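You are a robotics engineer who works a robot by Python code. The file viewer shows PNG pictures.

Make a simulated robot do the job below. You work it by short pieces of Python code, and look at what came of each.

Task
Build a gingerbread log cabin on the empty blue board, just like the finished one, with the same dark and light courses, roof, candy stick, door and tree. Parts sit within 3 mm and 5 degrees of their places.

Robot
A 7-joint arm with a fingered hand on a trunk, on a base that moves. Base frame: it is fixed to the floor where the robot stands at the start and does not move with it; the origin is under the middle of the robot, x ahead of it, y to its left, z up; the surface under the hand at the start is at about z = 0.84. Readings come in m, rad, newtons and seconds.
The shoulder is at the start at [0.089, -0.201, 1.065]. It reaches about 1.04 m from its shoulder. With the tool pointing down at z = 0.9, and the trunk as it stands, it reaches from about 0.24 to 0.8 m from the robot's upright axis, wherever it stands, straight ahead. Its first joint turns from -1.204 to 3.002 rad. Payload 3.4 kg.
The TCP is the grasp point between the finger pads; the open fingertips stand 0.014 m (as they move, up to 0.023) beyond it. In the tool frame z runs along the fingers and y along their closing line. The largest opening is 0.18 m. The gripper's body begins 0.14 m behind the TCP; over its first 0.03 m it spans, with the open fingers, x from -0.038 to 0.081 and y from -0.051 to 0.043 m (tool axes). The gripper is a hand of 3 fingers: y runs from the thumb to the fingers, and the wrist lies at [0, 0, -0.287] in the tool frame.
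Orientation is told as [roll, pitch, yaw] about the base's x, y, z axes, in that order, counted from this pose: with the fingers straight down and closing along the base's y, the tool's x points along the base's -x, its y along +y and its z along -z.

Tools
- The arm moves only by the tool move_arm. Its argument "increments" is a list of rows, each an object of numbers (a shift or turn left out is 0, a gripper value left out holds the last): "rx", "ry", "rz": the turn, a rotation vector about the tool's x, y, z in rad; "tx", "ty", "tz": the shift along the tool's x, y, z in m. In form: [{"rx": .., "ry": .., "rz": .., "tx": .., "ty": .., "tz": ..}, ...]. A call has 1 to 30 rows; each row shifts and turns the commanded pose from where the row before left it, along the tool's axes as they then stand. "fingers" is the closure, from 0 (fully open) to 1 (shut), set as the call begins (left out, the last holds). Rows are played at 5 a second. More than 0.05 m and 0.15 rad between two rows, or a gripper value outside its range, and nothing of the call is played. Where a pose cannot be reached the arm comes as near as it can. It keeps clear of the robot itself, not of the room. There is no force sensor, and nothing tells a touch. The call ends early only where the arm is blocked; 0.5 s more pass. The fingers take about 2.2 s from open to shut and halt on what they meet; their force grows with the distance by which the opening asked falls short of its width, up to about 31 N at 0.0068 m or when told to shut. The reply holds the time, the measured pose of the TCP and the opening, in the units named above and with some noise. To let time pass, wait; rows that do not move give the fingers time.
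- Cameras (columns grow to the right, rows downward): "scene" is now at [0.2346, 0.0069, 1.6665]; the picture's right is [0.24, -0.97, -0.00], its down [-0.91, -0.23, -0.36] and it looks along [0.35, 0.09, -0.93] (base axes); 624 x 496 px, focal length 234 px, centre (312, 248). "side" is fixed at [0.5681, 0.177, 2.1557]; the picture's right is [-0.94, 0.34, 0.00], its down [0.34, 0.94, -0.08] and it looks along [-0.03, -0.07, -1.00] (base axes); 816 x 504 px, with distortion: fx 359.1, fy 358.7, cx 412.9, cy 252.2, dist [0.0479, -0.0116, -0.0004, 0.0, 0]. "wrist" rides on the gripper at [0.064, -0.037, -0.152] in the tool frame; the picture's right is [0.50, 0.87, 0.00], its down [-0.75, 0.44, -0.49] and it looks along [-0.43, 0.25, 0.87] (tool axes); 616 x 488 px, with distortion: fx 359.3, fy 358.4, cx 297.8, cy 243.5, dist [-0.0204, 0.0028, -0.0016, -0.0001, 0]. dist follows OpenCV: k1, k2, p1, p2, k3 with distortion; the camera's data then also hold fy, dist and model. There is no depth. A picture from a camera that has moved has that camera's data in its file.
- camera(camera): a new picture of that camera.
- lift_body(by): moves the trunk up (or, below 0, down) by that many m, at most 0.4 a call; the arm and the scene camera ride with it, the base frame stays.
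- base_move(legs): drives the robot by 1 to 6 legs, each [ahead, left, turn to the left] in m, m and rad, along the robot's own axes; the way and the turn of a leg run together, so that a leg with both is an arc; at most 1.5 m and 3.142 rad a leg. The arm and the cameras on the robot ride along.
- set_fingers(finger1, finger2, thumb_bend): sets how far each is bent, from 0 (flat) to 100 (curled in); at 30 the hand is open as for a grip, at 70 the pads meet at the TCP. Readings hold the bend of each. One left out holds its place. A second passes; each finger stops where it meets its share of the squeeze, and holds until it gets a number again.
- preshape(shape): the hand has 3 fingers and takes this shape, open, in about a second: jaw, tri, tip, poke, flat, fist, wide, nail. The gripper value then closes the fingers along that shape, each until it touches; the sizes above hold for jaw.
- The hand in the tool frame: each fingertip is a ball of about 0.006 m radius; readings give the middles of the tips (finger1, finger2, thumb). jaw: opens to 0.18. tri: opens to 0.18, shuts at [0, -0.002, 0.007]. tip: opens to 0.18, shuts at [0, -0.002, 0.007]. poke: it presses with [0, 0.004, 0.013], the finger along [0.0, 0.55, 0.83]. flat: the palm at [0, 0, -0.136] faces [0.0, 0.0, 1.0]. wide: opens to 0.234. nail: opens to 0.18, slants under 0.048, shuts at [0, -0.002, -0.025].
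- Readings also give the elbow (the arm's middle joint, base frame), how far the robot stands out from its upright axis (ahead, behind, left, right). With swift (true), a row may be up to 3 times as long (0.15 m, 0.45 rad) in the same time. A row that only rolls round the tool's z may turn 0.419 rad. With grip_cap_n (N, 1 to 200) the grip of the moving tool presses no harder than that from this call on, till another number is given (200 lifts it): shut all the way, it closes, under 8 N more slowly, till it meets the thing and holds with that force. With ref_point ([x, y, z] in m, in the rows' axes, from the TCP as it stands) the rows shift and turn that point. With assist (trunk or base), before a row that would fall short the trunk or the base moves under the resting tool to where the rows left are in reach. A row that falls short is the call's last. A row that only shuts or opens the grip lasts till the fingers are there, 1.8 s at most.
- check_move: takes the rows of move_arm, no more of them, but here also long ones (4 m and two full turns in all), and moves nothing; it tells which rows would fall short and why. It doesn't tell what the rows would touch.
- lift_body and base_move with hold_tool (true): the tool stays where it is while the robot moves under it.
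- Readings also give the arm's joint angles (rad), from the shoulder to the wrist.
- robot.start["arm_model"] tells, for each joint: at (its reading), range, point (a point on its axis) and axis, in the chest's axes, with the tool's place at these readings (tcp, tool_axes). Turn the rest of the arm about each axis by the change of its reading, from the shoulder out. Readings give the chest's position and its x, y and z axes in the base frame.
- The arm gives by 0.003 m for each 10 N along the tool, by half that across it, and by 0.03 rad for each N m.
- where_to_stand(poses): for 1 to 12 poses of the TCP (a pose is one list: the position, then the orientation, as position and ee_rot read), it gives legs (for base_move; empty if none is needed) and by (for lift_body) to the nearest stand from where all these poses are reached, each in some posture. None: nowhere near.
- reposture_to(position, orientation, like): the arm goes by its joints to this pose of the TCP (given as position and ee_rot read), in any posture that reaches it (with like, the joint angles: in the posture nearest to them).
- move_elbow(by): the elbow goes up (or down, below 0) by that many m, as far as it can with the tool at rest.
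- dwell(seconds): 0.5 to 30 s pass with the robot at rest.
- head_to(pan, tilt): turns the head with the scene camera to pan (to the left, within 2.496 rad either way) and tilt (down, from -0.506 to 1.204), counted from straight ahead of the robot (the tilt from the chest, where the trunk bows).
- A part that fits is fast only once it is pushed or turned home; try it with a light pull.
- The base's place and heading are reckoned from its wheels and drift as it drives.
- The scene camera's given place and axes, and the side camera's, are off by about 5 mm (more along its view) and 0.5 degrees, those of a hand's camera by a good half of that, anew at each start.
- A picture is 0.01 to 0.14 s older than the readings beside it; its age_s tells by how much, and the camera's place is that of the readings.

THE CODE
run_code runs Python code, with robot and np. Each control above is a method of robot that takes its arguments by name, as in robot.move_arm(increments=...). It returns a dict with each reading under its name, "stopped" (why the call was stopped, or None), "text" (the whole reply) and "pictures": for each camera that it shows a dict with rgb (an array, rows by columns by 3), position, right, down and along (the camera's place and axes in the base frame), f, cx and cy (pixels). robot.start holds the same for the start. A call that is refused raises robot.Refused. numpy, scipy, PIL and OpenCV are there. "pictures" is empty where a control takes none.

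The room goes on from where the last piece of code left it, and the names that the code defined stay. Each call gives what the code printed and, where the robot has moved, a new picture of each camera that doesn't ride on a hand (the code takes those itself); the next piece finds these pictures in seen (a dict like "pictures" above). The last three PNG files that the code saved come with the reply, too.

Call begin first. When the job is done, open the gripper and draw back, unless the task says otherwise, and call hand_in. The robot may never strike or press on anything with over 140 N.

Request:
begin()

```text
The code runs in /workdir/runs/start0.
clock: 0.0
position: [0.3885, -0.2161, 1.1392]
ee_rot: [0.002, 0.002, 0.002]
width: 0.1801
shape: jaw
bend: [30.0, 30.0, 30.0]
fingertips: [[0.0836, 0.048, 0.0072], [-0.0833, 0.0482, 0.0067], [-0.0004, -0.096, 0.0068]]
joint angles: [0.346, 2.567, 0.314, 1.869, -0.503, 1.59, 1.991]
elbow: [0.0792, -0.401, 1.3949]
trunk travel left (down, up): [-0.175, 0.367]
robot x, y, heading: [0.0034, -0.0008, 0.005]
stands out: [0.481, 0.256, 0.239, 0.49]
chest position: [0.0722, -0.0053, 1.0685]
chest axes: [[0.9725, 0.001, -0.2328], [0.0, 1.0, 0.0042], [0.2328, -0.0041, 0.9725]]
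head pan, tilt: [0.246, 1.201]
at 0 s; pictures: scene, side
```

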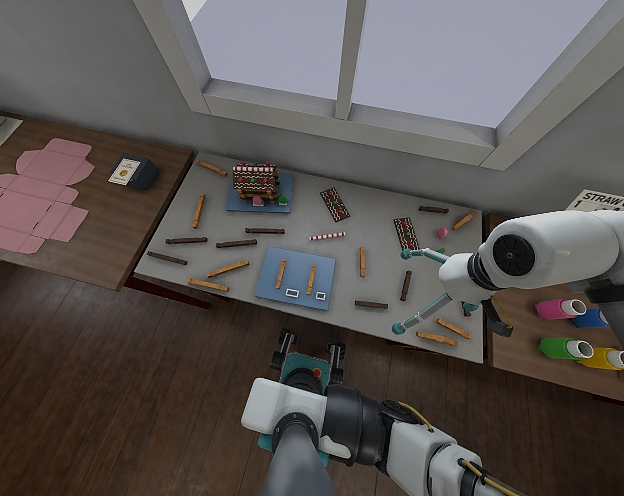

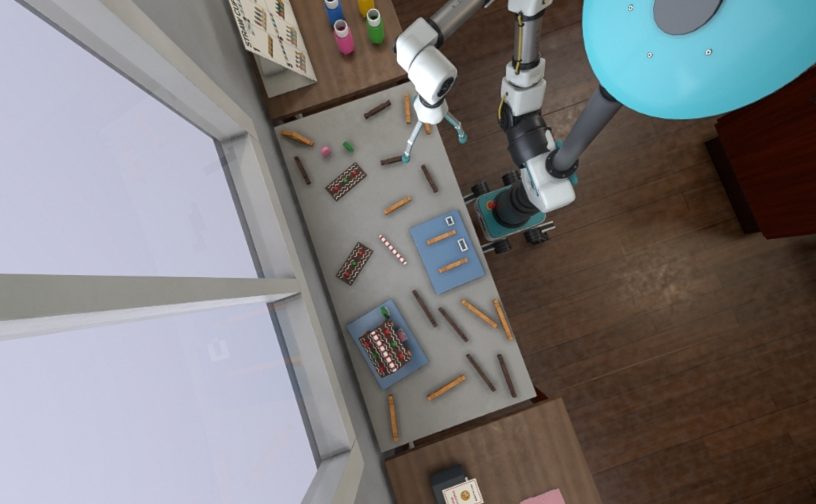

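```python
import numpy as np, cv2, time
from PIL import Image
s=robot.start
for k,v in s.items():
    if k!='pictures' and k!='text': print(k, v)
for k,p in s['pictures'].items():
    print(k,{a:(b if a!='rgb' else b.shape) for a,b in p.items()})
def zoom(img,box,sc,name):
    x0,y0,x1,y1=box
    im=cv2.resize(img[y0:y1,x0:x1],None,fx=sc,fy=sc,interpolation=cv2.INTER_CUBIC)
    Image.fromarray(im).save(name)
zoom(s['pictures']['scene']['rgb'],(120,140,500,370),4,'a.png')
zoom(s['pictures']['side']['rgb'],(260,70,550,460),3,'b.png')
```

```text
stopped None
clock 0.0
position [0.3885, -0.2161, 1.1392]
ee_rot [0.002, 0.002, 0.002]
width 0.1801
shape jaw
bend [30.0, 30.0, 30.0]
fingertips [[0.0836, 0.048, 0.0072], [-0.0833, 0.0482, 0.0067], [-0.0004, -0.096, 0.0068]]
joint angles [0.346, 2.567, 0.314, 1.869, -0.503, 1.59, 1.991]
elbow [0.0792, -0.401, 1.3949]
trunk travel left (down, up) [-0.175, 0.367]
robot x, y, heading [0.0034, -0.0008, 0.005]
stands out [0.481, 0.256, 0.239, 0.49]
chest position [0.0722, -0.0053, 1.0685]
chest axes [[0.9725, 0.001, -0.2328], [0.0, 1.0, 0.0042], [0.2328, -0.0041, 0.9725]]
head pan, tilt [0.246, 1.201]
arm_model {'at': [0.34627, 2.56668, 0.31503, 1.86872, -0.50265, 1.58912, 1.99125], 'range': [[-1.15192, 2.96706], [-0.40143, 2.56563], [-2.56563, 2.56563], [0.03491, 2.51327], [-2.86234, 2.86234], [-2.00713, 2.00713], [-3.00197, 3.00197]], 'point': [[0.0168, -0.1216, 0.0006], [0.0168, -0.1965, 0.0009], [-0.0164, -0.2589, 0.0922], [-0.067, -0.396, 0.3207], [0.0325, -0.3637, 0.3756], [0.2197, -0.2046, 0.4241], [0.2326, -0.205, 0.3706]], 'axis': [[-0.001, -1.0, 0.0041], [-0.9397, -0.0005, -0.3419], [-0.2875, -0.5402, 0.7909], [-0.4671, 0.8, 0.3766], [0.8837, 0.4082, 0.229], [-0.3952, 0.9129, -0.1023], [0.2345, -0.0074, -0.9721]], 'slides': [False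, False, False, False, False, False, False], 'tcp': [0.287, -0.2067, 0.1449], 'tool_axes': [[-0.9721, 0.0, -0.2345], [0.0018, 1.0, -0.0072], [0.2345, -0.0074, -0.9721]]}
scene {'position': array([0.2346, 0.0069, 1.6665]), 'right': array([ 0.2436, -0.9699, -0.0047]), 'down': array([-0.905 , -0.2255, -0.3608]), 'along': array([ 0.3489,  0.0922, -0.9326]), 'f': 233.7, 'cx': 312.0, 'cy': 248.0, 'age_s': 0.017, 'rgb': (496, 624, 3)}
wrist {'position': array([ 0.3243, -0.2543,  1.2913]), 'right': array([-0.4982,  0.867 ,  0.0016]), 'down': array([0.7552, 0.433 , 0.4921]), 'along': array([ 0.426 ,  0.2464, -0.8706]), 'f': 359.3, 'cx': 297.8, 'cy': 243.5, 'fy': 358.4, 'dist': array([-0.0204,  0.0028, -0.0016, -0.0001,  0.    ]), 'model': 'radial', 'age_s': 0.024, 'rgb': (488, 616, 3)}
side {'position': array([0.5681, 0.177 , 2.1557]), 'right': array([-0.9412,  0.3378,  0.    ]), 'down': array([ 0.3368,  0.9384, -0.0775]), 'along': array([-0.0262, -0.0729, -0.997 ]), 'f': 359.1, 'cx': 412.9, 'cy': 252.2, 'fy': 358.7, 'dist': array([ 0.0479, -0.0116, -0.0004,  0.    ,  0.    ]), 'model': 'radial', 'age_s': 0.068, 'rgb': (504, 816, 3)}
at 0 s; pictures: a.png, b.png
```

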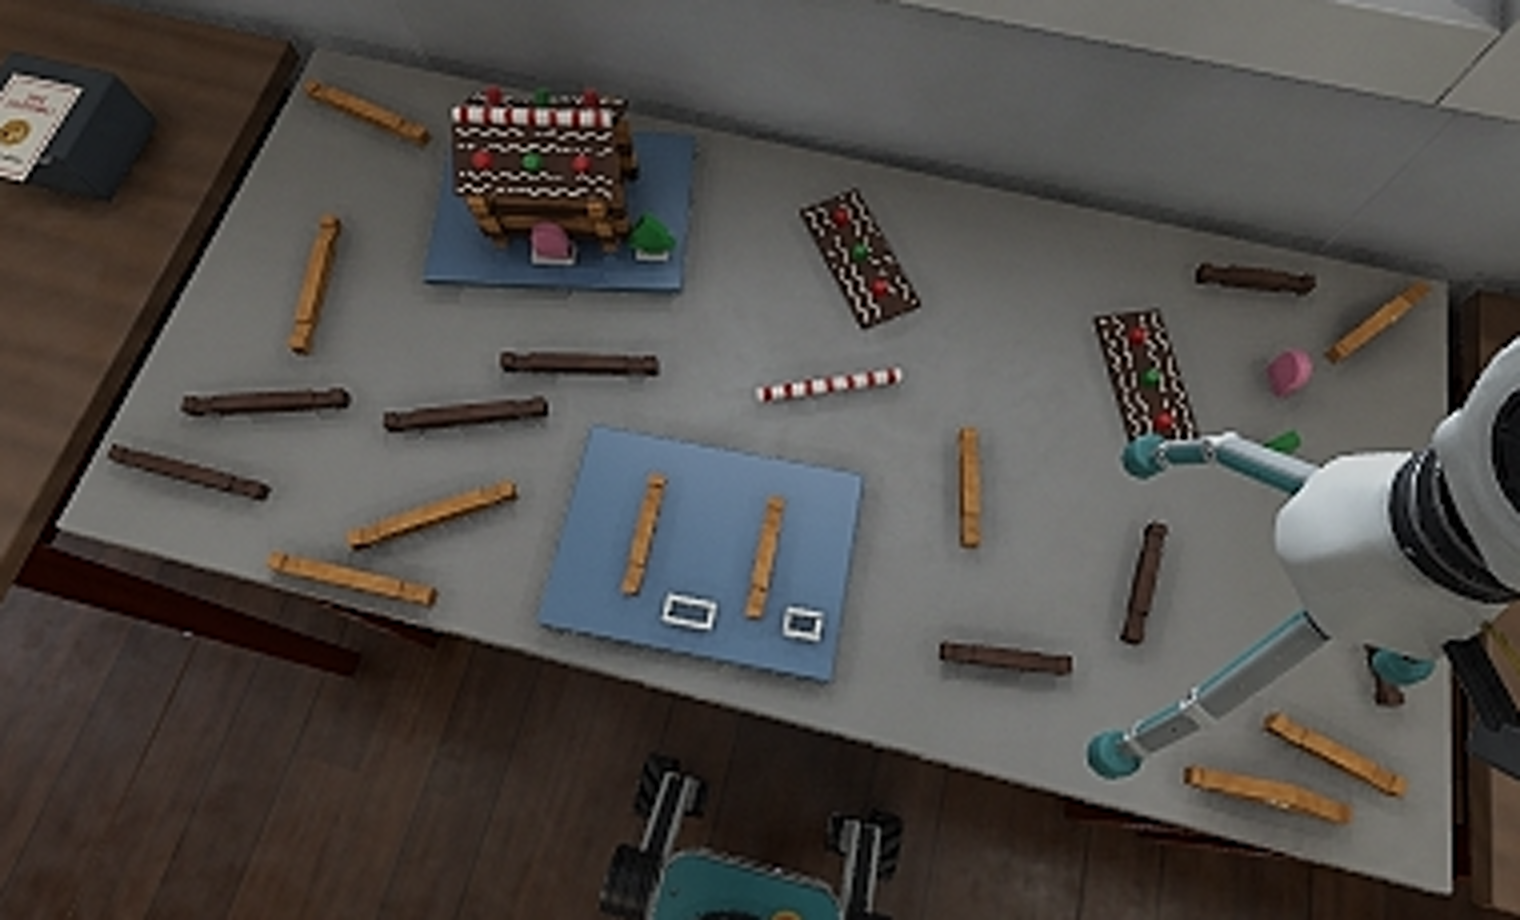

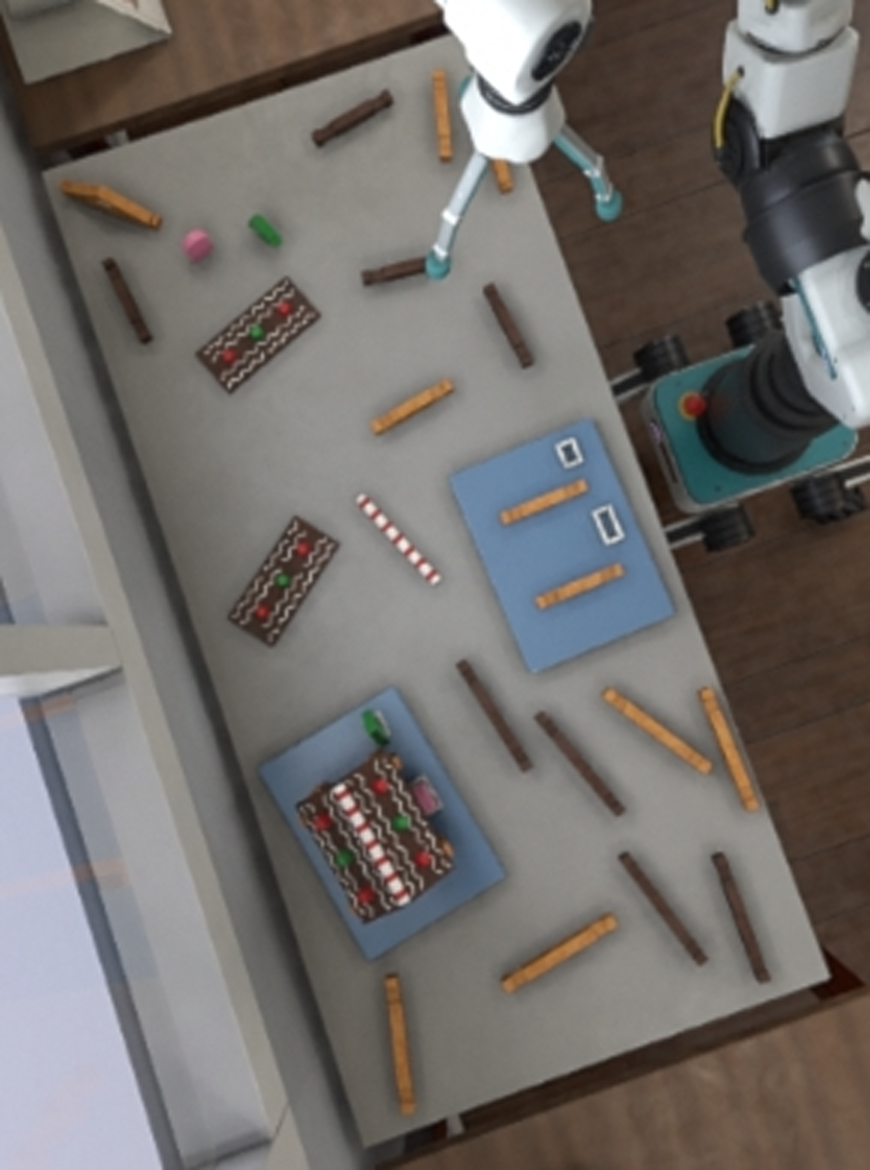

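```python
lib = r'''
import numpy as np, cv2, time, pickle
from PIL import Image
from scipy.spatial.transform import Rotation as Rot
from scipy.optimize import least_squares
R0=np.diag([-1.,1.,-1.])
def e2R(e): return Rot.from_euler('xyz',e).as_matrix()@R0
def R2e(R): return Rot.from_matrix(R@R0.T).as_euler('xyz')
def zoom(img,box,sc,name=None,grid=0):
    x0,y0,x1,y1=[int(v) for v in box]
    x0=max(x0,0);y0=max(y0,0)
    im=cv2.resize(np.ascontiguousarray(img[y0:y1,x0:x1]),None,fx=sc,fy=sc,interpolation=cv2.INTER_CUBIC)
    if grid:
        for x in range((x0//grid+1)*grid,x1,grid):
            X=int((x-x0+.5)*sc); cv2.line(im,(X,0),(X,8),(255,255,0),1); cv2.putText(im,str(x),(X-12,20),0,.4,(255,255,0),1)
        for y in range((y0//grid+1)*grid,y1,grid):
            Y=int((y-y0+.5)*sc); cv2.line(im,(0,Y),(8,Y),(255,255,0),1); cv2.putText(im,str(y),(10,Y+4),0,.4,(255,255,0),1)
    if name: Image.fromarray(im).save(name)
    return im
def KD(p):
    K=np.array([[p['f'],0,p['cx']],[0,p.get('fy',p['f']),p['cy']],[0,0,1.]])
    D=np.array(p.get('dist',np.zeros(5)),float)
    return K,D
def camR(p):
    M=np.array([p['right'],p['down'],p['along']],float).T
    U,_,V=np.linalg.svd(M); return U@V
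def rays(p,uv):
    K,D=KD(p); uv=np.array(uv,float).reshape(-1,1,2)
    n=cv2.undistortPoints(uv,K,D).reshape(-1,2)
    d=np.c_[n,np.ones(len(n))]@camR(p).T
    return d/np.linalg.norm(d,axis=1)[:,None]
def onz(p,uv,z):
    d=rays(p,uv); o=np.array(p['position'],float)
    return o+d*((z-o[2])/d[:,2])[:,None]
def proj(p,X):
    K,D=KD(p); X=np.array(X,float).reshape(-1,3)
    c=(X-np.array(p['position']))@camR(p)
    x=c[:,0]/c[:,2];y=c[:,1]/c[:,2];r2=x*x+y*y
    k=1+D[0]*r2+D[1]*r2*r2+D[4]*r2**3
    xd=x*k+2*D[2]*x*y+D[3]*(r2+2*x*x); yd=y*k+D[2]*(r2+2*y*y)+2*D[3]*x*y
    return np.c_[K[0,0]*xd+K[0,2],K[1,1]*yd+K[1,2]]
def tri(obs):
    A=np.zeros((3,3));b=np.zeros(3)
    for p,uv in obs:
        d=rays(p,uv)[0];M=np.eye(3)-np.outer(d,d);A+=M;b+=M@np.array(p['position'])
    X=np.linalg.solve(A,b)
    return X,[np.round(proj(p,X)[0]-np.array(uv),1) for p,uv in obs]
def save(img,name): Image.fromarray(img).save(name)
'''
open('lib.py','w').write(lib); exec(lib)
np.set_printoptions(precision=4,suppress=True,linewidth=150)
P=s['pictures']
def sidez(u,v): return (260+(u+.5)/3-.5,70+(v+.5)/3-.5)
def scz(u,v): return (120+(u+.5)/4-.5,140+(v+.5)/4-.5)
for n,a,b in [('bFL',(676,610),(541,624)),('bFR',(592,421),(832,680)),('bBR',(450,478),(863,476)),('bBL',(533,670),(592,427)),
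  ('mFL',(505,875),(426,281)),('mFR',(395,688),(682,289)),('mBR',(260,767),(697,134)),('candy red',(424,858),(482,160)),('candy red2',(381,785),(582,162)),('tFL',(829,977),(57,526)),('tBL',(367,1145),(315,50)),('tBR',(45,172),(1447,283))]:
    print(n,tri([(P['side'],sidez(*a)),(P['scene'],scz(*b))]))
save(P['wrist']['rgb'],'w.png')
```

```text
bFL (array([0.3171, 0.2379, 0.857 ]), [array([-0.8, -0.5]), array([-1. ,  0.4])])
bFR (array([ 0.3321, -0.0136,  0.8599]), [array([-0.9, -1.1]), array([-1.5,  0.2])])
bBR (array([ 0.517 , -0.0039,  0.857 ]), [array([-0.4, -0.5]), array([-0.6,  0.1])])
bBL (array([0.5019, 0.249 , 0.8605]), [array([-0.3, -0.2]), array([-0.3,  0.1])])
mFL (array([0.616 , 0.4647, 0.847 ]), [array([-0.5, -0.3]), array([-0.5,  0.1])])
mFR (array([0.6654, 0.2118, 0.8536]), [array([-0.6, -0.6]), array([-0.8,  0.1])])
mBR (array([0.8455, 0.2456, 0.8603]), [array([-0.5, -0.5]), array([-0.6,  0.1])])
candy red (array([0.6868, 0.3915, 0.9727]), [array([-0.3, -0.2]), array([-0.3,  0.1])])
candy red2 (array([0.7045, 0.3026, 0.9752]), [array([-0.3, -0.3]), array([-0.4,  0.1])])
tFL (array([0.2969, 0.7048, 0.8359]), [array([-0.5, -0.2]), array([-0.5,  0.2])])
tBL (array([0.8693, 0.6989, 0.8414]), [array([0., 0.]), array([ 0., -0.])])
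tBR (array([ 0.8582, -0.5279,  0.8508]), [array([0.1, 0.3]), array([0.3, 0. ])])
at 0 s; pictures: w.png
```

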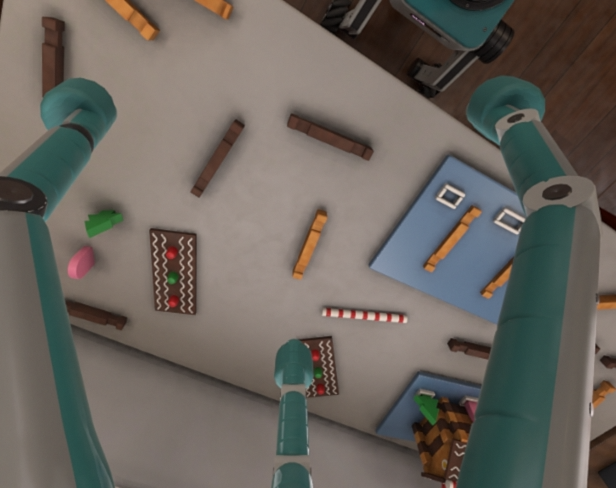

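```python
rs=[robot.camera(camera='wrist') for i in range(6)]
for r in rs: print(r['clock'],r.get('position'),r.get('ee_rot'),r['pictures']['wrist']['position'],r['pictures']['wrist']['along'])
print(rs[0].keys()); print(rs[0]['text'])
print(robot.where_to_stand(poses=[[0.42,0.12,0.87,0,0,0],[0.42,0.12,1.05,0,0,1.57],[0.42,0.12,0.87,0,0,-1.57]])['text'])
print(robot.where_to_stand(poses=[[0.42,0.12,0.87,0,0,0],[0.82,0.58,0.86,0,0,0],[0.80,-0.45,0.86,0,0,0]])['text'])
print([m for m in dir(robot) if not m.startswith('_')])
```

```text
Traceback (most recent call last):
  File "code3", line 3, in <module>
    for r in rs: print(r['clock'],r.get('position'),r.get('ee_rot'),r['pictures']['wrist']['position'],r['pictures']['wrist']['along'])
                       ~^^^^^^^^^
KeyError: 'clock'
at 0 s; pictures: none, as the robot has not moved
```

```python
print(rs[0].keys()); print(rs[0]['text'])
for r in rs: print(r['pictures']['wrist']['position'],r['pictures']['wrist']['along'])
for i in range(4):
    r=robot.dwell(seconds=0.5); print(r['clock'],r['position'],r['ee_rot'],r['joint angles'])
print(r['text'])
print(robot.where_to_stand(poses=[[0.42,0.12,0.87,0,0,0],[0.42,0.12,1.05,0,0,1.57],[0.42,0.12,0.87,0,0,-1.57]])['text'])
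print(robot.where_to_stand(poses=[[0.42,0.12,0.87,0,0,0],[0.82,0.58,0.86,0,0,0],[0.80,-0.45,0.86,0,0,0]])['text'])
print([m for m in dir(robot) if not m.startswith('_')])
```

```text
dict_keys(['stopped', 'text', 'taken', 'pictures'])
taken
[ 0.3243 -0.2543  1.2913] [ 0.426   0.2464 -0.8706]
[ 0.3243 -0.2543  1.2913] [ 0.426   0.2464 -0.8706]
[ 0.3243 -0.2543  1.2913] [ 0.426   0.2464 -0.8706]
[ 0.3243 -0.2543  1.2913] [ 0.426   0.2464 -0.8706]
[ 0.3243 -0.2543  1.2913] [ 0.426   0.2464 -0.8706]
[ 0.3243 -0.2543  1.2913] [ 0.426   0.2464 -0.8706]
0.5 [0.387, -0.2167, 1.1397] [0.002, 0.002, 0.002] [0.346, 2.566, 0.314, 1.869, -0.503, 1.59, 1.99]
1.0 [0.387, -0.2166, 1.1397] [0.002, 0.002, 0.002] [0.346, 2.566, 0.314, 1.869, -0.503, 1.59, 1.99]
1.5 [0.387, -0.2166, 1.1397] [0.002, 0.002, 0.002] [0.346, 2.566, 0.314, 1.869, -0.503, 1.59, 1.99]
2.0 [0.387, -0.2166, 1.1397] [0.002, 0.002, 0.002] [0.346, 2.566, 0.314, 1.869, -0.503, 1.59, 1.99]
clock: 2.0
position: [0.387, -0.2166, 1.1397]
ee_rot: [0.002, 0.002, 0.002]
width: 0.1801
shape: jaw
bend: [30.0, 30.0, 30.0]
fingertips: [[0.0836, 0.048, 0.0072], [-0.0833, 0.0482, 0.0067], [-0.0004, -0.096, 0.0068]]
joint angles: [0.346, 2.566, 0.314, 1.869, -0.503, 1.59, 1.99]
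elbow: [0.0814, -0.4046, 1.3944]
trunk travel left (down, up): [-0.175, 0.367]
robot x, y, heading: [0.0034, -0.0008, 0.005]
stands out: [0.48, 0.256, 0.239, 0.49]
chest position: [0.0722, -0.0053, 1.0685]
chest axes: [[0.9725, 0.001, -0.2328], [0.0, 1.0, 0.0042], [0.2328, -0.0041, 0.9725]]
head pan, tilt: [0.246, 1.201]
legs: []
by: 0.0
legs: None
by: None
['Refused', 'start']
at 2 s; pictures: scene, side
```

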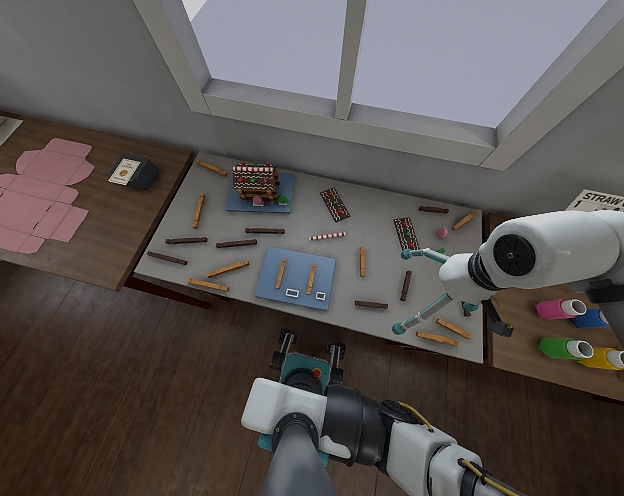

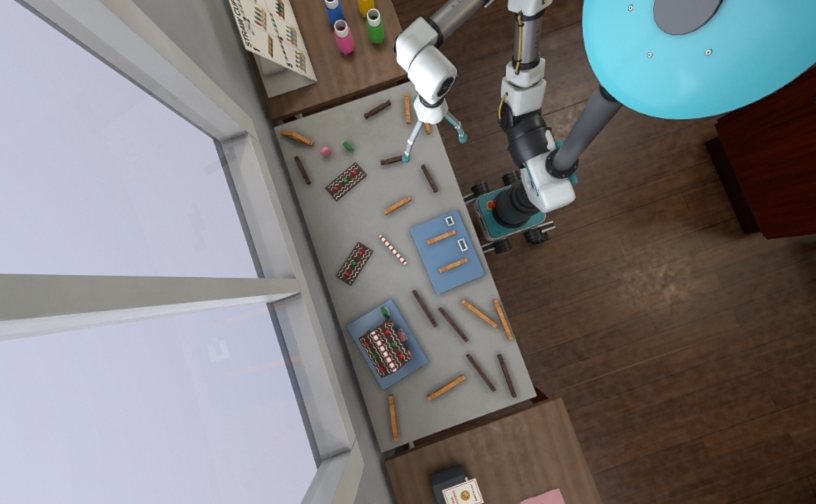

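```python
lib2 = r'''
ST={}
def upd(r):
    if 'position' in r:
        ST['r']=r; ST['p']=np.array(r['position'],float); ST['R']=e2R(r['ee_rot']); ST['q']=np.array(r['joint angles'])
    return r
def mkrows(p0,Ra,p1,Rb,step=0.04,rstep=0.13,nmin=1):
    rv=Rot.from_matrix(Ra.T@Rb).as_rotvec(); d=np.array(p1)-p0
    n=int(max(nmin,np.ceil(np.linalg.norm(d)/step-1e-9),np.ceil(np.linalg.norm(rv)/rstep-1e-9)))
    rows=[];R=Ra.copy();dR=Rot.from_rotvec(rv/n).as_matrix()
    for i in range(n):
        t=R.T@d/n
        rows.append(dict(tx=float(t[0]),ty=float(t[1]),tz=float(t[2]),rx=float(rv[0]/n),ry=float(rv[1]/n),rz=float(rv[2]/n)))
        R=R@dR
    return rows
def Ryaw(a): return e2R([0,0,a])
def perr(p,R): return np.array(p)-ST['p'], Rot.from_matrix(R@ST['R'].T).as_rotvec()
def goto(p,R=None,step=0.04,rstep=0.13,verbose=True,**kw):
    if R is None: R=ST['R']
    p=np.array(p,float)
    rows=mkrows(ST['p'],ST['R'],p,R,step,rstep)
    for i in range(0,len(rows),30):
        r=upd(robot.move_arm(increments=rows[i:i+30],**kw))
        if r['stopped']: print('STOPPED',r['stopped']); break
    e,w=perr(p,R)
    if verbose: print('at',ST['p'],'err mm',np.round(e*1e3,1),'rot deg',np.round(np.degrees(w),2),'q',ST['q'])
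    return r
def chk(p,R):
    rows=mkrows(ST['p'],ST['R'],np.array(p,float),R,0.05,0.15)
    if len(rows)>30: rows=mkrows(ST['p'],ST['R'],np.array(p,float),R,0.15,0.3)
    return robot.check_move(increments=rows)['text']
SHOTS=[]
def shot(name=None,cam='wrist'):
    p=robot.camera(camera=cam)['pictures'][cam]; p=dict(p)
    p['tp']=ST['p'].copy();p['tR']=ST['R'].copy();p['r']={k:v for k,v in ST['r'].items() if k not in('pictures','text')};p['id']=len(SHOTS)
    SHOTS.append(p)
    if name: save(p['rgb'],name)
    return p
'''
open('lib2.py','w').write(lib2); exec(lib2)
upd(r)
w=rs[0]['pictures']['wrist']
print(e2R([.002]*3).T@(w['position']-np.array(robot.start['position'])), e2R([.002]*3).T@camR(w))
print(chk([0.40,0.0,1.08],Ryaw(0)))
r=goto([0.40,0.0,1.08],Ryaw(0))
print(r['text'])
a=shot('w.png')
print(ST['R'].T@(a['position']-ST['p']), ST['R'].T@camR(a))
```

```text
[ 0.0646 -0.0378 -0.152 ] [[ 0.4965 -0.7551 -0.4282]
 [ 0.868   0.4325  0.2438]
 [ 0.0011 -0.4927  0.8702]]
would fall short: row 5 (row 5: joint 2 at its end (1 is at the shoulder); short by 0.045 m and 0.0 rad; another posture of the arm reaches the last pose; with assist the robot looks for a place from which the rows are in reach)
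fingertips at the last pose, as now bent (base frame): [[0.317, 0.05, 1.073], [0.483, 0.049, 1.073], [0.4, -0.095, 1.074]]
at [ 0.3997 -0.0446  1.0894] err mm [ 0.3 44.6 -9.4] rot deg [-0.11 -0.   -0.11] q [-0.576  2.566  1.494  1.817 -0.866  1.742  2.848]
clock: 3.9
position: [0.3997, -0.0446, 1.0894]
ee_rot: [0.002, 0.0, 0.002]
width: 0.1801
shape: jaw
bend: [30.0, 30.0, 30.0]
fingertips: [[0.0836, 0.048, 0.0072], [-0.0833, 0.0482, 0.0067], [-0.0004, -0.096, 0.0068]]
joint angles: [-0.576, 2.566, 1.494, 1.817, -0.866, 1.742, 2.848]
elbow: [0.336, -0.3847, 1.2982]
out of reach, approached as far as the arm can: row 5 (row 5: joint 2 at its end (1 is at the shoulder); short by 0.008 m and 0.0 rad)
joints allow a turn about the tool's z of: [0.175, -5.76]
trunk travel left (down, up): [-0.175, 0.367]
robot x, y, heading: [0.0034, -0.0009, 0.005]
stands out: [0.511, 0.256, 0.239, 0.456]
chest position: [0.0717, -0.0055, 1.0695]
chest axes: [[0.9726, 0.0008, -0.2327], [0.0, 1.0, 0.0035], [0.2327, -0.0034, 0.9726]]
head pan, tilt: [0.246, 1.199]
[ 0.0619 -0.037  -0.1537] [[ 0.4968 -0.7551 -0.4278]
 [ 0.8679  0.4321  0.2451]
 [-0.0002 -0.493   0.87  ]]
at 4 s; pictures: scene, side, w.png
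```

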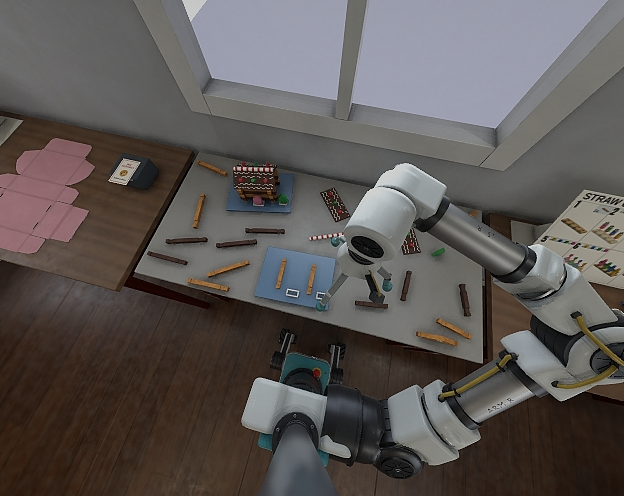

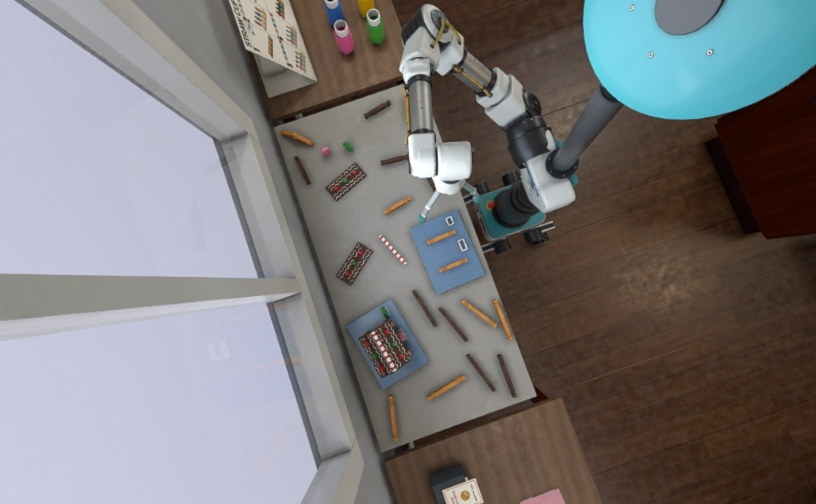

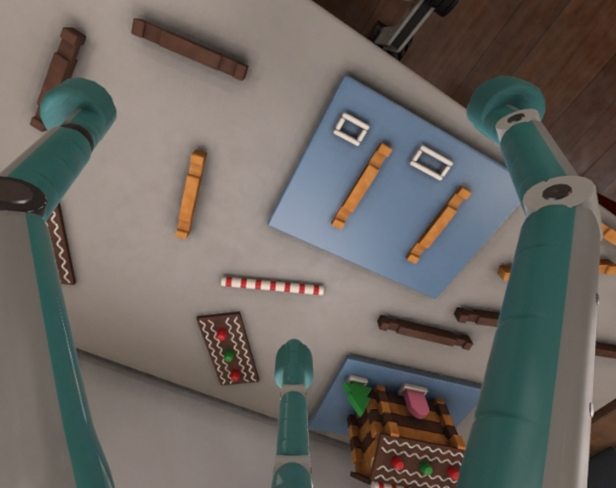

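```python
lib3=r'''
AM=robot.start['arm_model']
AT=np.array(AM['at']);RNG=np.array(AM['range']);PT=np.array(AM['point']);AX=np.array(AM['axis']);AX=AX/np.linalg.norm(AX,axis=1)[:,None]
TCP0=np.array(AM['tcp']);TA0=np.array(AM['tool_axes']).T
U_,_,V_=np.linalg.svd(TA0);TA0=U_@V_
def chest(r=None):
    r=r or ST['r']; M=np.array(r['chest axes']).T; U,_,V=np.linalg.svd(M); return np.array(r['chest position']),U@V
def fk(q,ch=None,full=False):
    R=np.eye(3);t=np.zeros(3);pts=[];axs=[]
    for i in range(7):
        pts.append(R@PT[i]+t);axs.append(R@AX[i])
        Ri=Rot.from_rotvec(AX[i]*(q[i]-AT[i])).as_matrix()
        t=R@(PT[i]-Ri@PT[i])+t;R=R@Ri
    c,C=ch or chest()
    p=c+C@(R@TCP0+t);Rt=C@R@TA0
    if full: return p,Rt,np.array(pts)@C.T+c,np.array(axs)@C.T
    return p,Rt
def ik(p,R,q0,ch=None,marg=0.05,w=0.002):
    def f(q):
        a,b=fk(q,ch); return np.r_[a-p,0.3*Rot.from_matrix(b@R.T).as_rotvec(),w*(q-q0)]
    lo=RNG[:,0]+marg;hi=RNG[:,1]-marg
    s=least_squares(f,np.clip(q0,lo+1e-4,hi-1e-4),bounds=(lo,hi),max_nfev=60)
    return s.x,np.linalg.norm(s.fun[:6])
'''
open('lib3.py','w').write(lib3); exec(lib3)
print(fk(ST['q']),ST['p'])
r=upd(robot.lift_body(by=0.25)); print(r['text'])
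print(fk(ST['q'],full=True))
```

```text
(array([ 0.3959, -0.0413,  1.092 ]), array([[-1.    , -0.0008,  0.001 ],
       [-0.0008,  1.    , -0.003 ],
       [-0.001 , -0.003 , -1.    ]])) [ 0.3997 -0.0446  1.0894]
clock: 7.5
position: [0.3244, -0.0428, 1.4115]
ee_rot: [0.005, -0.214, -0.007]
width: 0.1801
shape: jaw
bend: [30.0, 30.0, 30.0]
fingertips: [[0.0836, 0.048, 0.0072], [-0.0833, 0.0482, 0.0067], [-0.0004, -0.096, 0.0068]]
joint angles: [-0.571, 2.569, 1.471, 1.805, -0.859, 1.731, 2.834]
elbow: [0.2128, -0.3829, 1.6047]
trunk travel left (down, up): [-0.425, 0.117]
robot x, y, heading: [0.0033, -0.0008, 0.005]
stands out: [0.418, 0.256, 0.239, 0.457]
chest position: [0.0059, -0.0046, 1.3188]
chest axes: [[0.9999, 0.0, -0.0105], [0.0, 1.0, 0.0033], [0.0105, -0.0033, 0.9999]]
head pan, tilt: [0.246, 1.201]
the hand was carried 0.076 m aside
(array([ 0.3215, -0.0391,  1.4122]), array([[-0.9769,  0.0046,  0.2137],
       [ 0.005 ,  1.    ,  0.0012],
       [-0.2137,  0.0023, -0.9769]]), array([[ 0.0227, -0.1262,  1.3188],
       [ 0.0227, -0.2011,  1.3188],
       [ 0.0757, -0.2637,  1.4001],
       [ 0.2115, -0.3827,  1.6024],
       [ 0.2585, -0.2866,  1.6527],
       [ 0.2602, -0.0395,  1.6928],
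       [ 0.2719, -0.0394,  1.639 ]]), array([[-0.001 , -1.    ,  0.0008],
       [-0.8371,  0.0012,  0.547 ],
       [ 0.4593, -0.5417,  0.704 ],
       [-0.8033,  0.085 ,  0.5894],
       [ 0.2622,  0.9391,  0.2219],
       [-0.9296,  0.3075, -0.203 ],
       [ 0.2137,  0.0012, -0.9769]]))
at 8 s; pictures: scene, side
```

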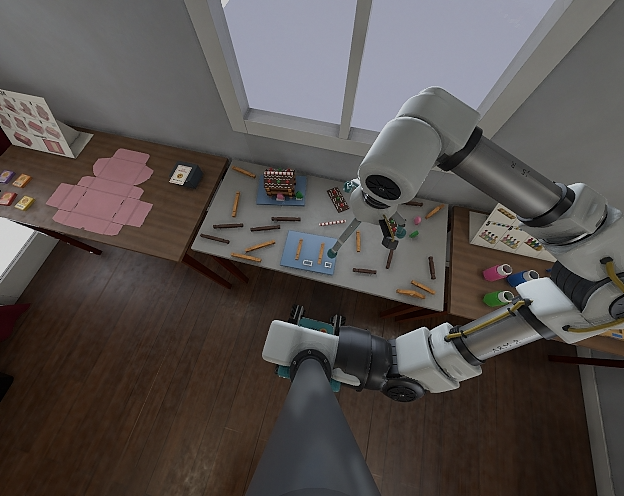

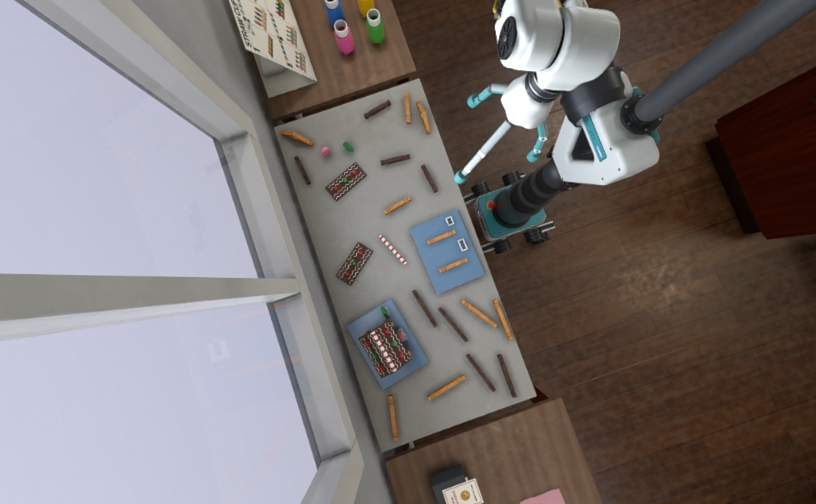

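```python
SIDE0=dict(seen['side'])
def rect(p,z,x0,x1,y0,y1,res,name=None,grid=0.05,img=None):
    # map: up = +x, left = +y
    xs=np.arange(x1,x0,-res);ys=np.arange(y1,y0,-res)
    X,Y=np.meshgrid(xs,ys,indexing='ij')
    uv=proj(p,np.c_[X.ravel(),Y.ravel(),np.full(X.size,z)]).astype(np.float32).reshape(X.shape+(2,))
    im=cv2.remap(p['rgb'] if img is None else img,uv[...,0],uv[...,1],cv2.INTER_CUBIC)
    if grid:
        for x in np.arange(np.ceil(x0/grid)*grid,x1,grid):
            v=int(round((x1-x)/res)); cv2.line(im,(0,v),(10,v),(255,255,0),1); cv2.putText(im,'%.3g'%round(x,4),(12,v+4),0,.4,(255,255,0),1)
        for y in np.arange(np.ceil(y0/grid)*grid,y1,grid):
            u=int(round((y1-y)/res)); cv2.line(im,(u,0),(u,10),(255,255,0),1); cv2.putText(im,'%.3g'%round(y,4),(u-14,22),0,.4,(255,255,0),1)
    if name: save(im,name)
    return im
rect(SIDE0,0.85,0.15,0.95,-0.62,0.8,0.001,'a.png');
```

```text
at 8 s; pictures: a.png
```

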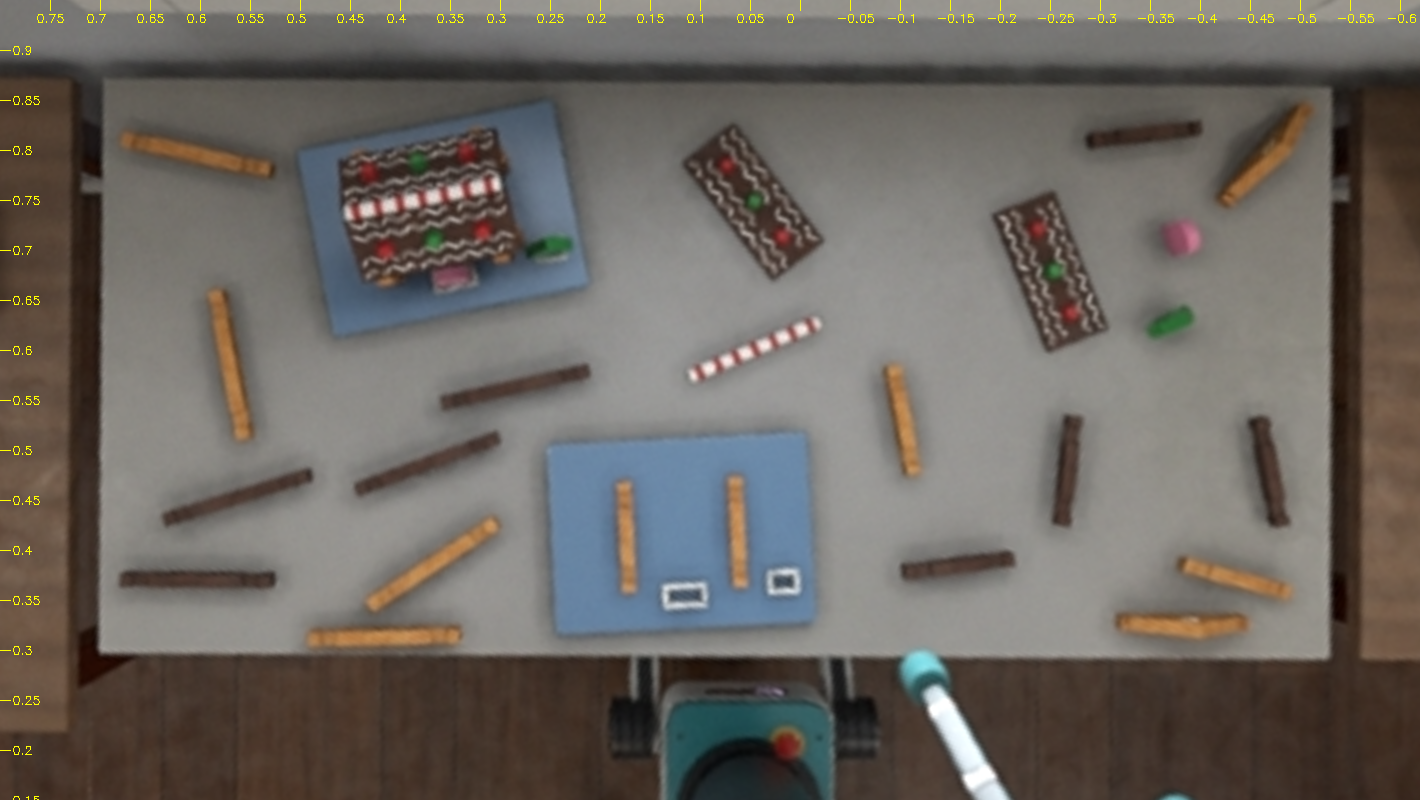

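```python
r=upd(robot.base_move(legs=[[0.0,0.33,0.0],[0,0,0.4]])); print(r['text'])
lib4=r'''
CAMP=np.array([0.064,-0.037,-0.152])
CAMR=np.array([[0.4967,-0.7551,-0.428],[0.868,0.4323,0.2445],[0.0005,-0.4928,0.8701]]);U_,_,V_=np.linalg.svd(CAMR);CAMR=U_@V_
def lookpose(target,dist,az,el,roll=0):
    # camera placed at direction az (deg, from target), elevation el; roll 0: picture's down is toward the floor/camera side
    az,el,roll=np.radians([az,el,roll])
    u=np.array([np.cos(az)*np.cos(el),np.sin(az)*np.cos(el),np.sin(el)])
    c=np.array(target)+dist*u; z=-u
    x=np.array([-np.sin(az),np.cos(az),0]); y=np.cross(z,x)
    Rc=np.c_[x,y,z]@Rot.from_rotvec([0,0,roll]).as_matrix()
    R=Rc@CAMR.T; return c-R@CAMP,R
def margin(q): return np.minimum(q-RNG[:,0],RNG[:,1]-q)
def bestik(p,R,ch=None,n=12,seed=0):
    rg=np.random.default_rng(seed);out=[]
    for i in range(n):
        q0=np.array([0.6,1.6,0.5,1.5,0,0.8,0])+rg.normal(size=7)*np.array([.5,.5,1,.4,1.2,.7,1.5])
        q,e=ik(p,R,q0,ch,w=0.0005)
        if e<0.002:
            _,_,pts,_=fk(q,ch,True); out.append((q,pts[3]))
    return out
def tipsw(p,R): return np.array(ST['r']['fingertips'])@R.T+p
'''
open('lib4.py','w').write(lib4); exec(lib4)
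for args in [([0.72,0.36,0.90],0.30,190,30,180),([0.72,0.36,0.90],0.33,190,45,180),([0.74,0.34,0.90],0.33,280,35,180),([0.42,0.11,0.86],0.25,180,75,180)]:
    p,R=lookpose(*args); print(args,p,np.degrees(R2e(R)),'\n',tipsw(p,R))
    for q,e in bestik(p,R,n=6): print('  ',q,e)
```

```text
clock: 11.8
position: [0.3217, 0.4052, 1.413]
ee_rot: [0.019, -0.213, 0.382]
width: 0.1801
shape: jaw
bend: [30.0, 30.0, 30.0]
fingertips: [[0.0836, 0.048, 0.0072], [-0.0833, 0.0482, 0.0067], [-0.0004, -0.096, 0.0068]]
joint angles: [-0.569, 2.595, 1.47, 1.789, -0.855, 1.728, 2.843]
elbow: [0.3424, 0.0672, 1.6071]
trunk travel left (down, up): [-0.425, 0.117]
robot x, y, heading: [-0.0022, 0.3315, 0.397]
stands out: [0.418, 0.292, 0.267, 0.472]
chest position: [0.0148, 0.3128, 1.3184]
chest axes: [[0.924, 0.3823, -0.0106], [-0.3821, 0.9239, 0.0185], [0.0169, -0.013, 0.9998]]
head pan, tilt: [0.246, 1.199]
([0.72, 0.36, 0.9], 0.3, 190, 30, 180) [0.6027 0.3397 0.9565] [ 16.3098 -26.1004 -23.5768] 
 [[0.5505 0.415  0.9256]
 [0.6877 0.3552 0.9995]
 [0.5805 0.251  0.9266]]
   [ 0.5314  0.6592 -0.4457  2.0679 -2.6479  1.7884  2.8937] [0.3574 0.0025 1.056 ]
   [ 0.7003  0.8219 -1.0181  2.253   0.5    -1.6962  0.273 ] [ 0.383  -0.0294  1.1054]
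   [ 0.6522  0.7904 -0.9583  2.2489  0.4751 -1.7222  0.2321] [ 0.3757 -0.0232  1.0916]
   [ 1.1357  0.9386 -1.2433  2.016  -2.3286  1.4825 -2.9515] [ 0.4308 -0.0429  1.2127]
   [ 0.8496  0.8938 -1.1978  2.2623  0.5595 -1.6222  0.3773] [ 0.4012 -0.0419  1.1441]
   [ 0.2781 -0.2977  0.2841  2.224   2.8123  1.8332  1.8146] [0.1826 0.2877 0.9682]
([0.72, 0.36, 0.9], 0.33, 190, 45, 180) [0.6002 0.3393 1.0066] [  7.8491 -13.3742 -20.6972] 
 [[0.5414 0.4134 0.9867]
 [0.6932 0.3562 1.0258]
 [0.5716 0.2494 0.9874]]
   [ 0.8493  0.6905 -0.5919  1.8437 -2.2909  1.943   2.9429] [0.4213 0.0207 1.1268]
   [ 0.9653  0.8082 -0.9861  2.1539  0.9968 -1.8352  0.2597] [ 0.4286 -0.0076  1.1621]
   [-0.8692  2.5154  0.5473  2.1801  1.4185 -0.829   0.5926] [0.432  0.0402 1.4969]
   [-0.869   2.5156  0.5471  2.1801  1.4185 -0.8287  0.5927] [0.4319 0.0402 1.497 ]
([0.74, 0.34, 0.9], 0.33, 280, 35, 180) [0.7636 0.2038 0.9838] [ 13.3318 -21.9046  67.6356] 
 [[0.6888 0.1491 0.9564]
 [0.7476 0.2921 1.0192]
 [0.8528 0.1791 0.9573]]
   [ 1.0325  0.7749 -0.5058  0.7856 -1.8744  1.7135  0.5432] [ 0.4424 -0.0006  1.1874]
   [ 1.1438  0.912  -0.9338  1.2144  1.6153 -1.5558 -2.1872] [ 0.4369 -0.0362  1.2209]
   [ 1.8679  0.1433  2.3104  1.2004  1.226   1.3482 -0.4214] [0.4759 0.2043 1.4013]
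   [ 1.255   0.9046 -1.1781  0.7805 -1.3745  1.501   0.5523] [ 0.4458 -0.0282  1.24  ]
([0.42, 0.11, 0.86], 0.25, 180, 75, 180) [0.3887 0.1104 0.9358] [ -7.3122  12.5891 -30.59  ] 
 [[0.3398 0.1936 0.9411]
 [0.4802 0.1109 0.9052]
 [0.3412 0.0269 0.9411]]
   [ 0.815   1.5478 -1.1054  2.4633  1.5677 -1.4757  0.2421] [ 0.286  -0.203   1.2944]
   [-0.6068  2.5155 -0.3803  2.164  -0.6871  0.5007  2.4863] [ 0.3813 -0.0065  1.5439]
   [ 2.2307 -0.1368  2.4753  2.4607  1.2474  0.6008  0.7798] [0.3903 0.2873 1.5289]
   [-0.6068  2.5156 -0.3803  2.164  -0.6869  0.5006  2.4862] [ 0.3813 -0.0064  1.5439]
   [-0.134   1.1053  0.0497  2.4633  1.4369 -1.9571  0.2148] [ 0.2427 -0.1757  1.1364]
at 12 s; pictures: scene, side
```

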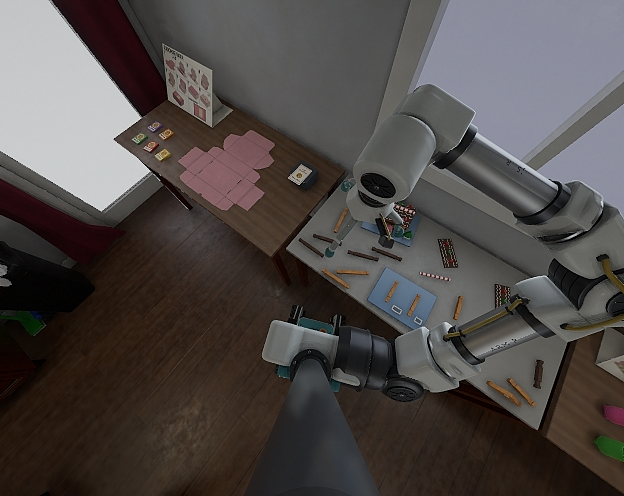

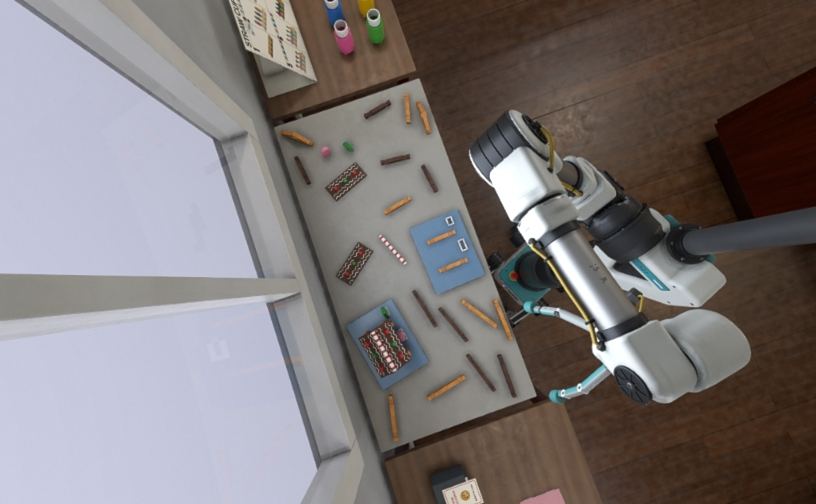

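```python
def ok(p,R):
    t=chk(p,R); return t.split('\n')[0]
def go(p,R=None,**kw):
    if R is None: R=ST['R']
    t=ok(p,R)
    if 'short' in t and not t.startswith('would fall short: none') : print('NOT GOING',t); return None
    return goto(p,R,**kw)
print(chk([0.55,0.2,1.12],Ryaw(np.radians(50))))
```

```text
every row is in reach
fingertips at the last pose, as now bent (base frame): [[0.455, 0.175, 1.116], [0.561, 0.303, 1.115], [0.618, 0.146, 1.117]]
at 12 s; pictures: scene, side
```

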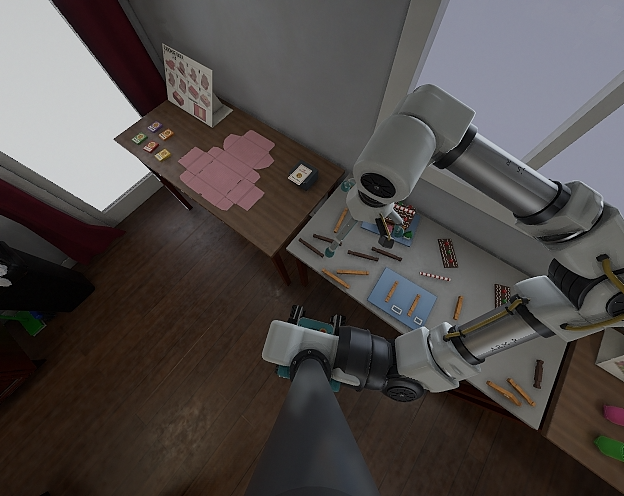

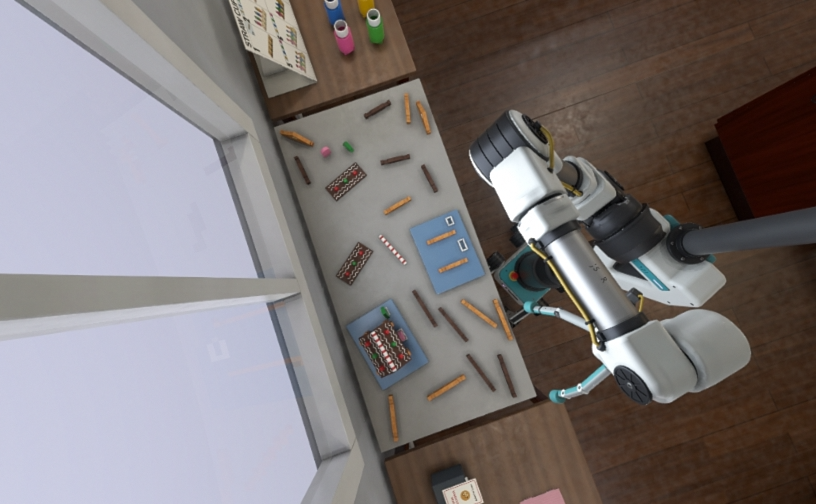

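```python
r=go([0.55,0.2,1.12],Ryaw(np.radians(50))); print(r['text'])
a=shot('w.png')
for roll in [180,150,120,90,210,240,270]:
    p,R=lookpose([0.70,0.36,0.90],0.33,190,25,roll); print(roll,p,np.degrees(R2e(R)),tipsw(p,R)[:,2].min(),ok(p,R))
```

```text
at [0.5382 0.2219 1.1279] err mm [ 11.8 -21.9  -7.9] rot deg [ 1.11  0.34 -0.37] q [-0.841  2.019  0.908  1.827 -1.306  1.513  1.681]
clock: 14.6
position: [0.5382, 0.2219, 1.1279]
ee_rot: [-0.017, 0.011, 0.879]
width: 0.1801
shape: jaw
bend: [30.0, 30.0, 30.0]
fingertips: [[0.0836, 0.048, 0.0072], [-0.0833, 0.0482, 0.0067], [-0.0004, -0.096, 0.0068]]
joint angles: [-0.841, 2.019, 0.908, 1.827, -1.306, 1.513, 1.681]
elbow: [0.3693, -0.094, 1.4327]
joints allow a turn about the tool's z of: [1.396, -4.538]
trunk travel left (down, up): [-0.425, 0.117]
robot x, y, heading: [0.0004, 0.3351, 0.396]
stands out: [0.54, 0.283, 0.266, 0.615]
chest position: [0.0018, 0.3418, 1.3198]
chest axes: [[0.924, 0.3824, -0.0106], [-0.3824, 0.924, -0.003], [0.0087, 0.0068, 0.9999]]
head pan, tilt: [0.246, 1.201]
180 [0.5515 0.3342 0.9586] [ 19.508  -30.2305 -25.0877] 0.9244665372216673 would fall short: row 8, 9, 10 (row 8: joint 1, 7 at its end (1 is at the shoulder); short by 0.021 m and 0.14 rad; another posture of the arm reaches the last pose; with assist the robot looks for a place from which the rows are in reach)
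150 [0.553  0.329  0.9597] [-11.7713 -39.5578   6.0903] 0.8934532988985786 would fall short: row 6, 7, 8 (row 6: joint 1, 7 at its end (1 is at the shoulder); short by 0.006 m and 0.035 rad; another posture of the arm reaches the last pose; with assist the robot looks for a place from which the rows are in reach)
120 [0.5552 0.3254 0.9631] [-44.8645 -33.4441  39.0839] 0.8844743961543184 would fall short: row 6, 7 (row 6: joint 1, 7 at its end (1 is at the shoulder); short by 0.018 m and 0.087 rad; another posture of the arm reaches the last pose; with assist the robot looks for a place from which the rows are in reach)
90 [0.5577 0.3242 0.9678] [-67.527  -15.6199  61.6331] 0.8999357187281288 would fall short: row 6, 7, 8 (row 6: joint 1, 2 at its end (1 is at the shoulder); short by 0.011 m and 0.07 rad; another posture of the arm reaches the last pose; with assist the robot looks for a place from which the rows are in reach)
210 [0.5513 0.3395 0.96  ] [ 39.8374 -10.7622 -45.2982] 0.8945660664933639 every row is in reach
240 [0.5523 0.3435 0.9637] [ 52.644   13.2096 -57.9387] 0.885285694109204 every row is in reach
270 [0.5544 0.3451 0.9685] [ 61.7401  39.1234 -66.7372] 0.9001826367721335 every row is in reach
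at 15 s; pictures: scene, side, w.png
```

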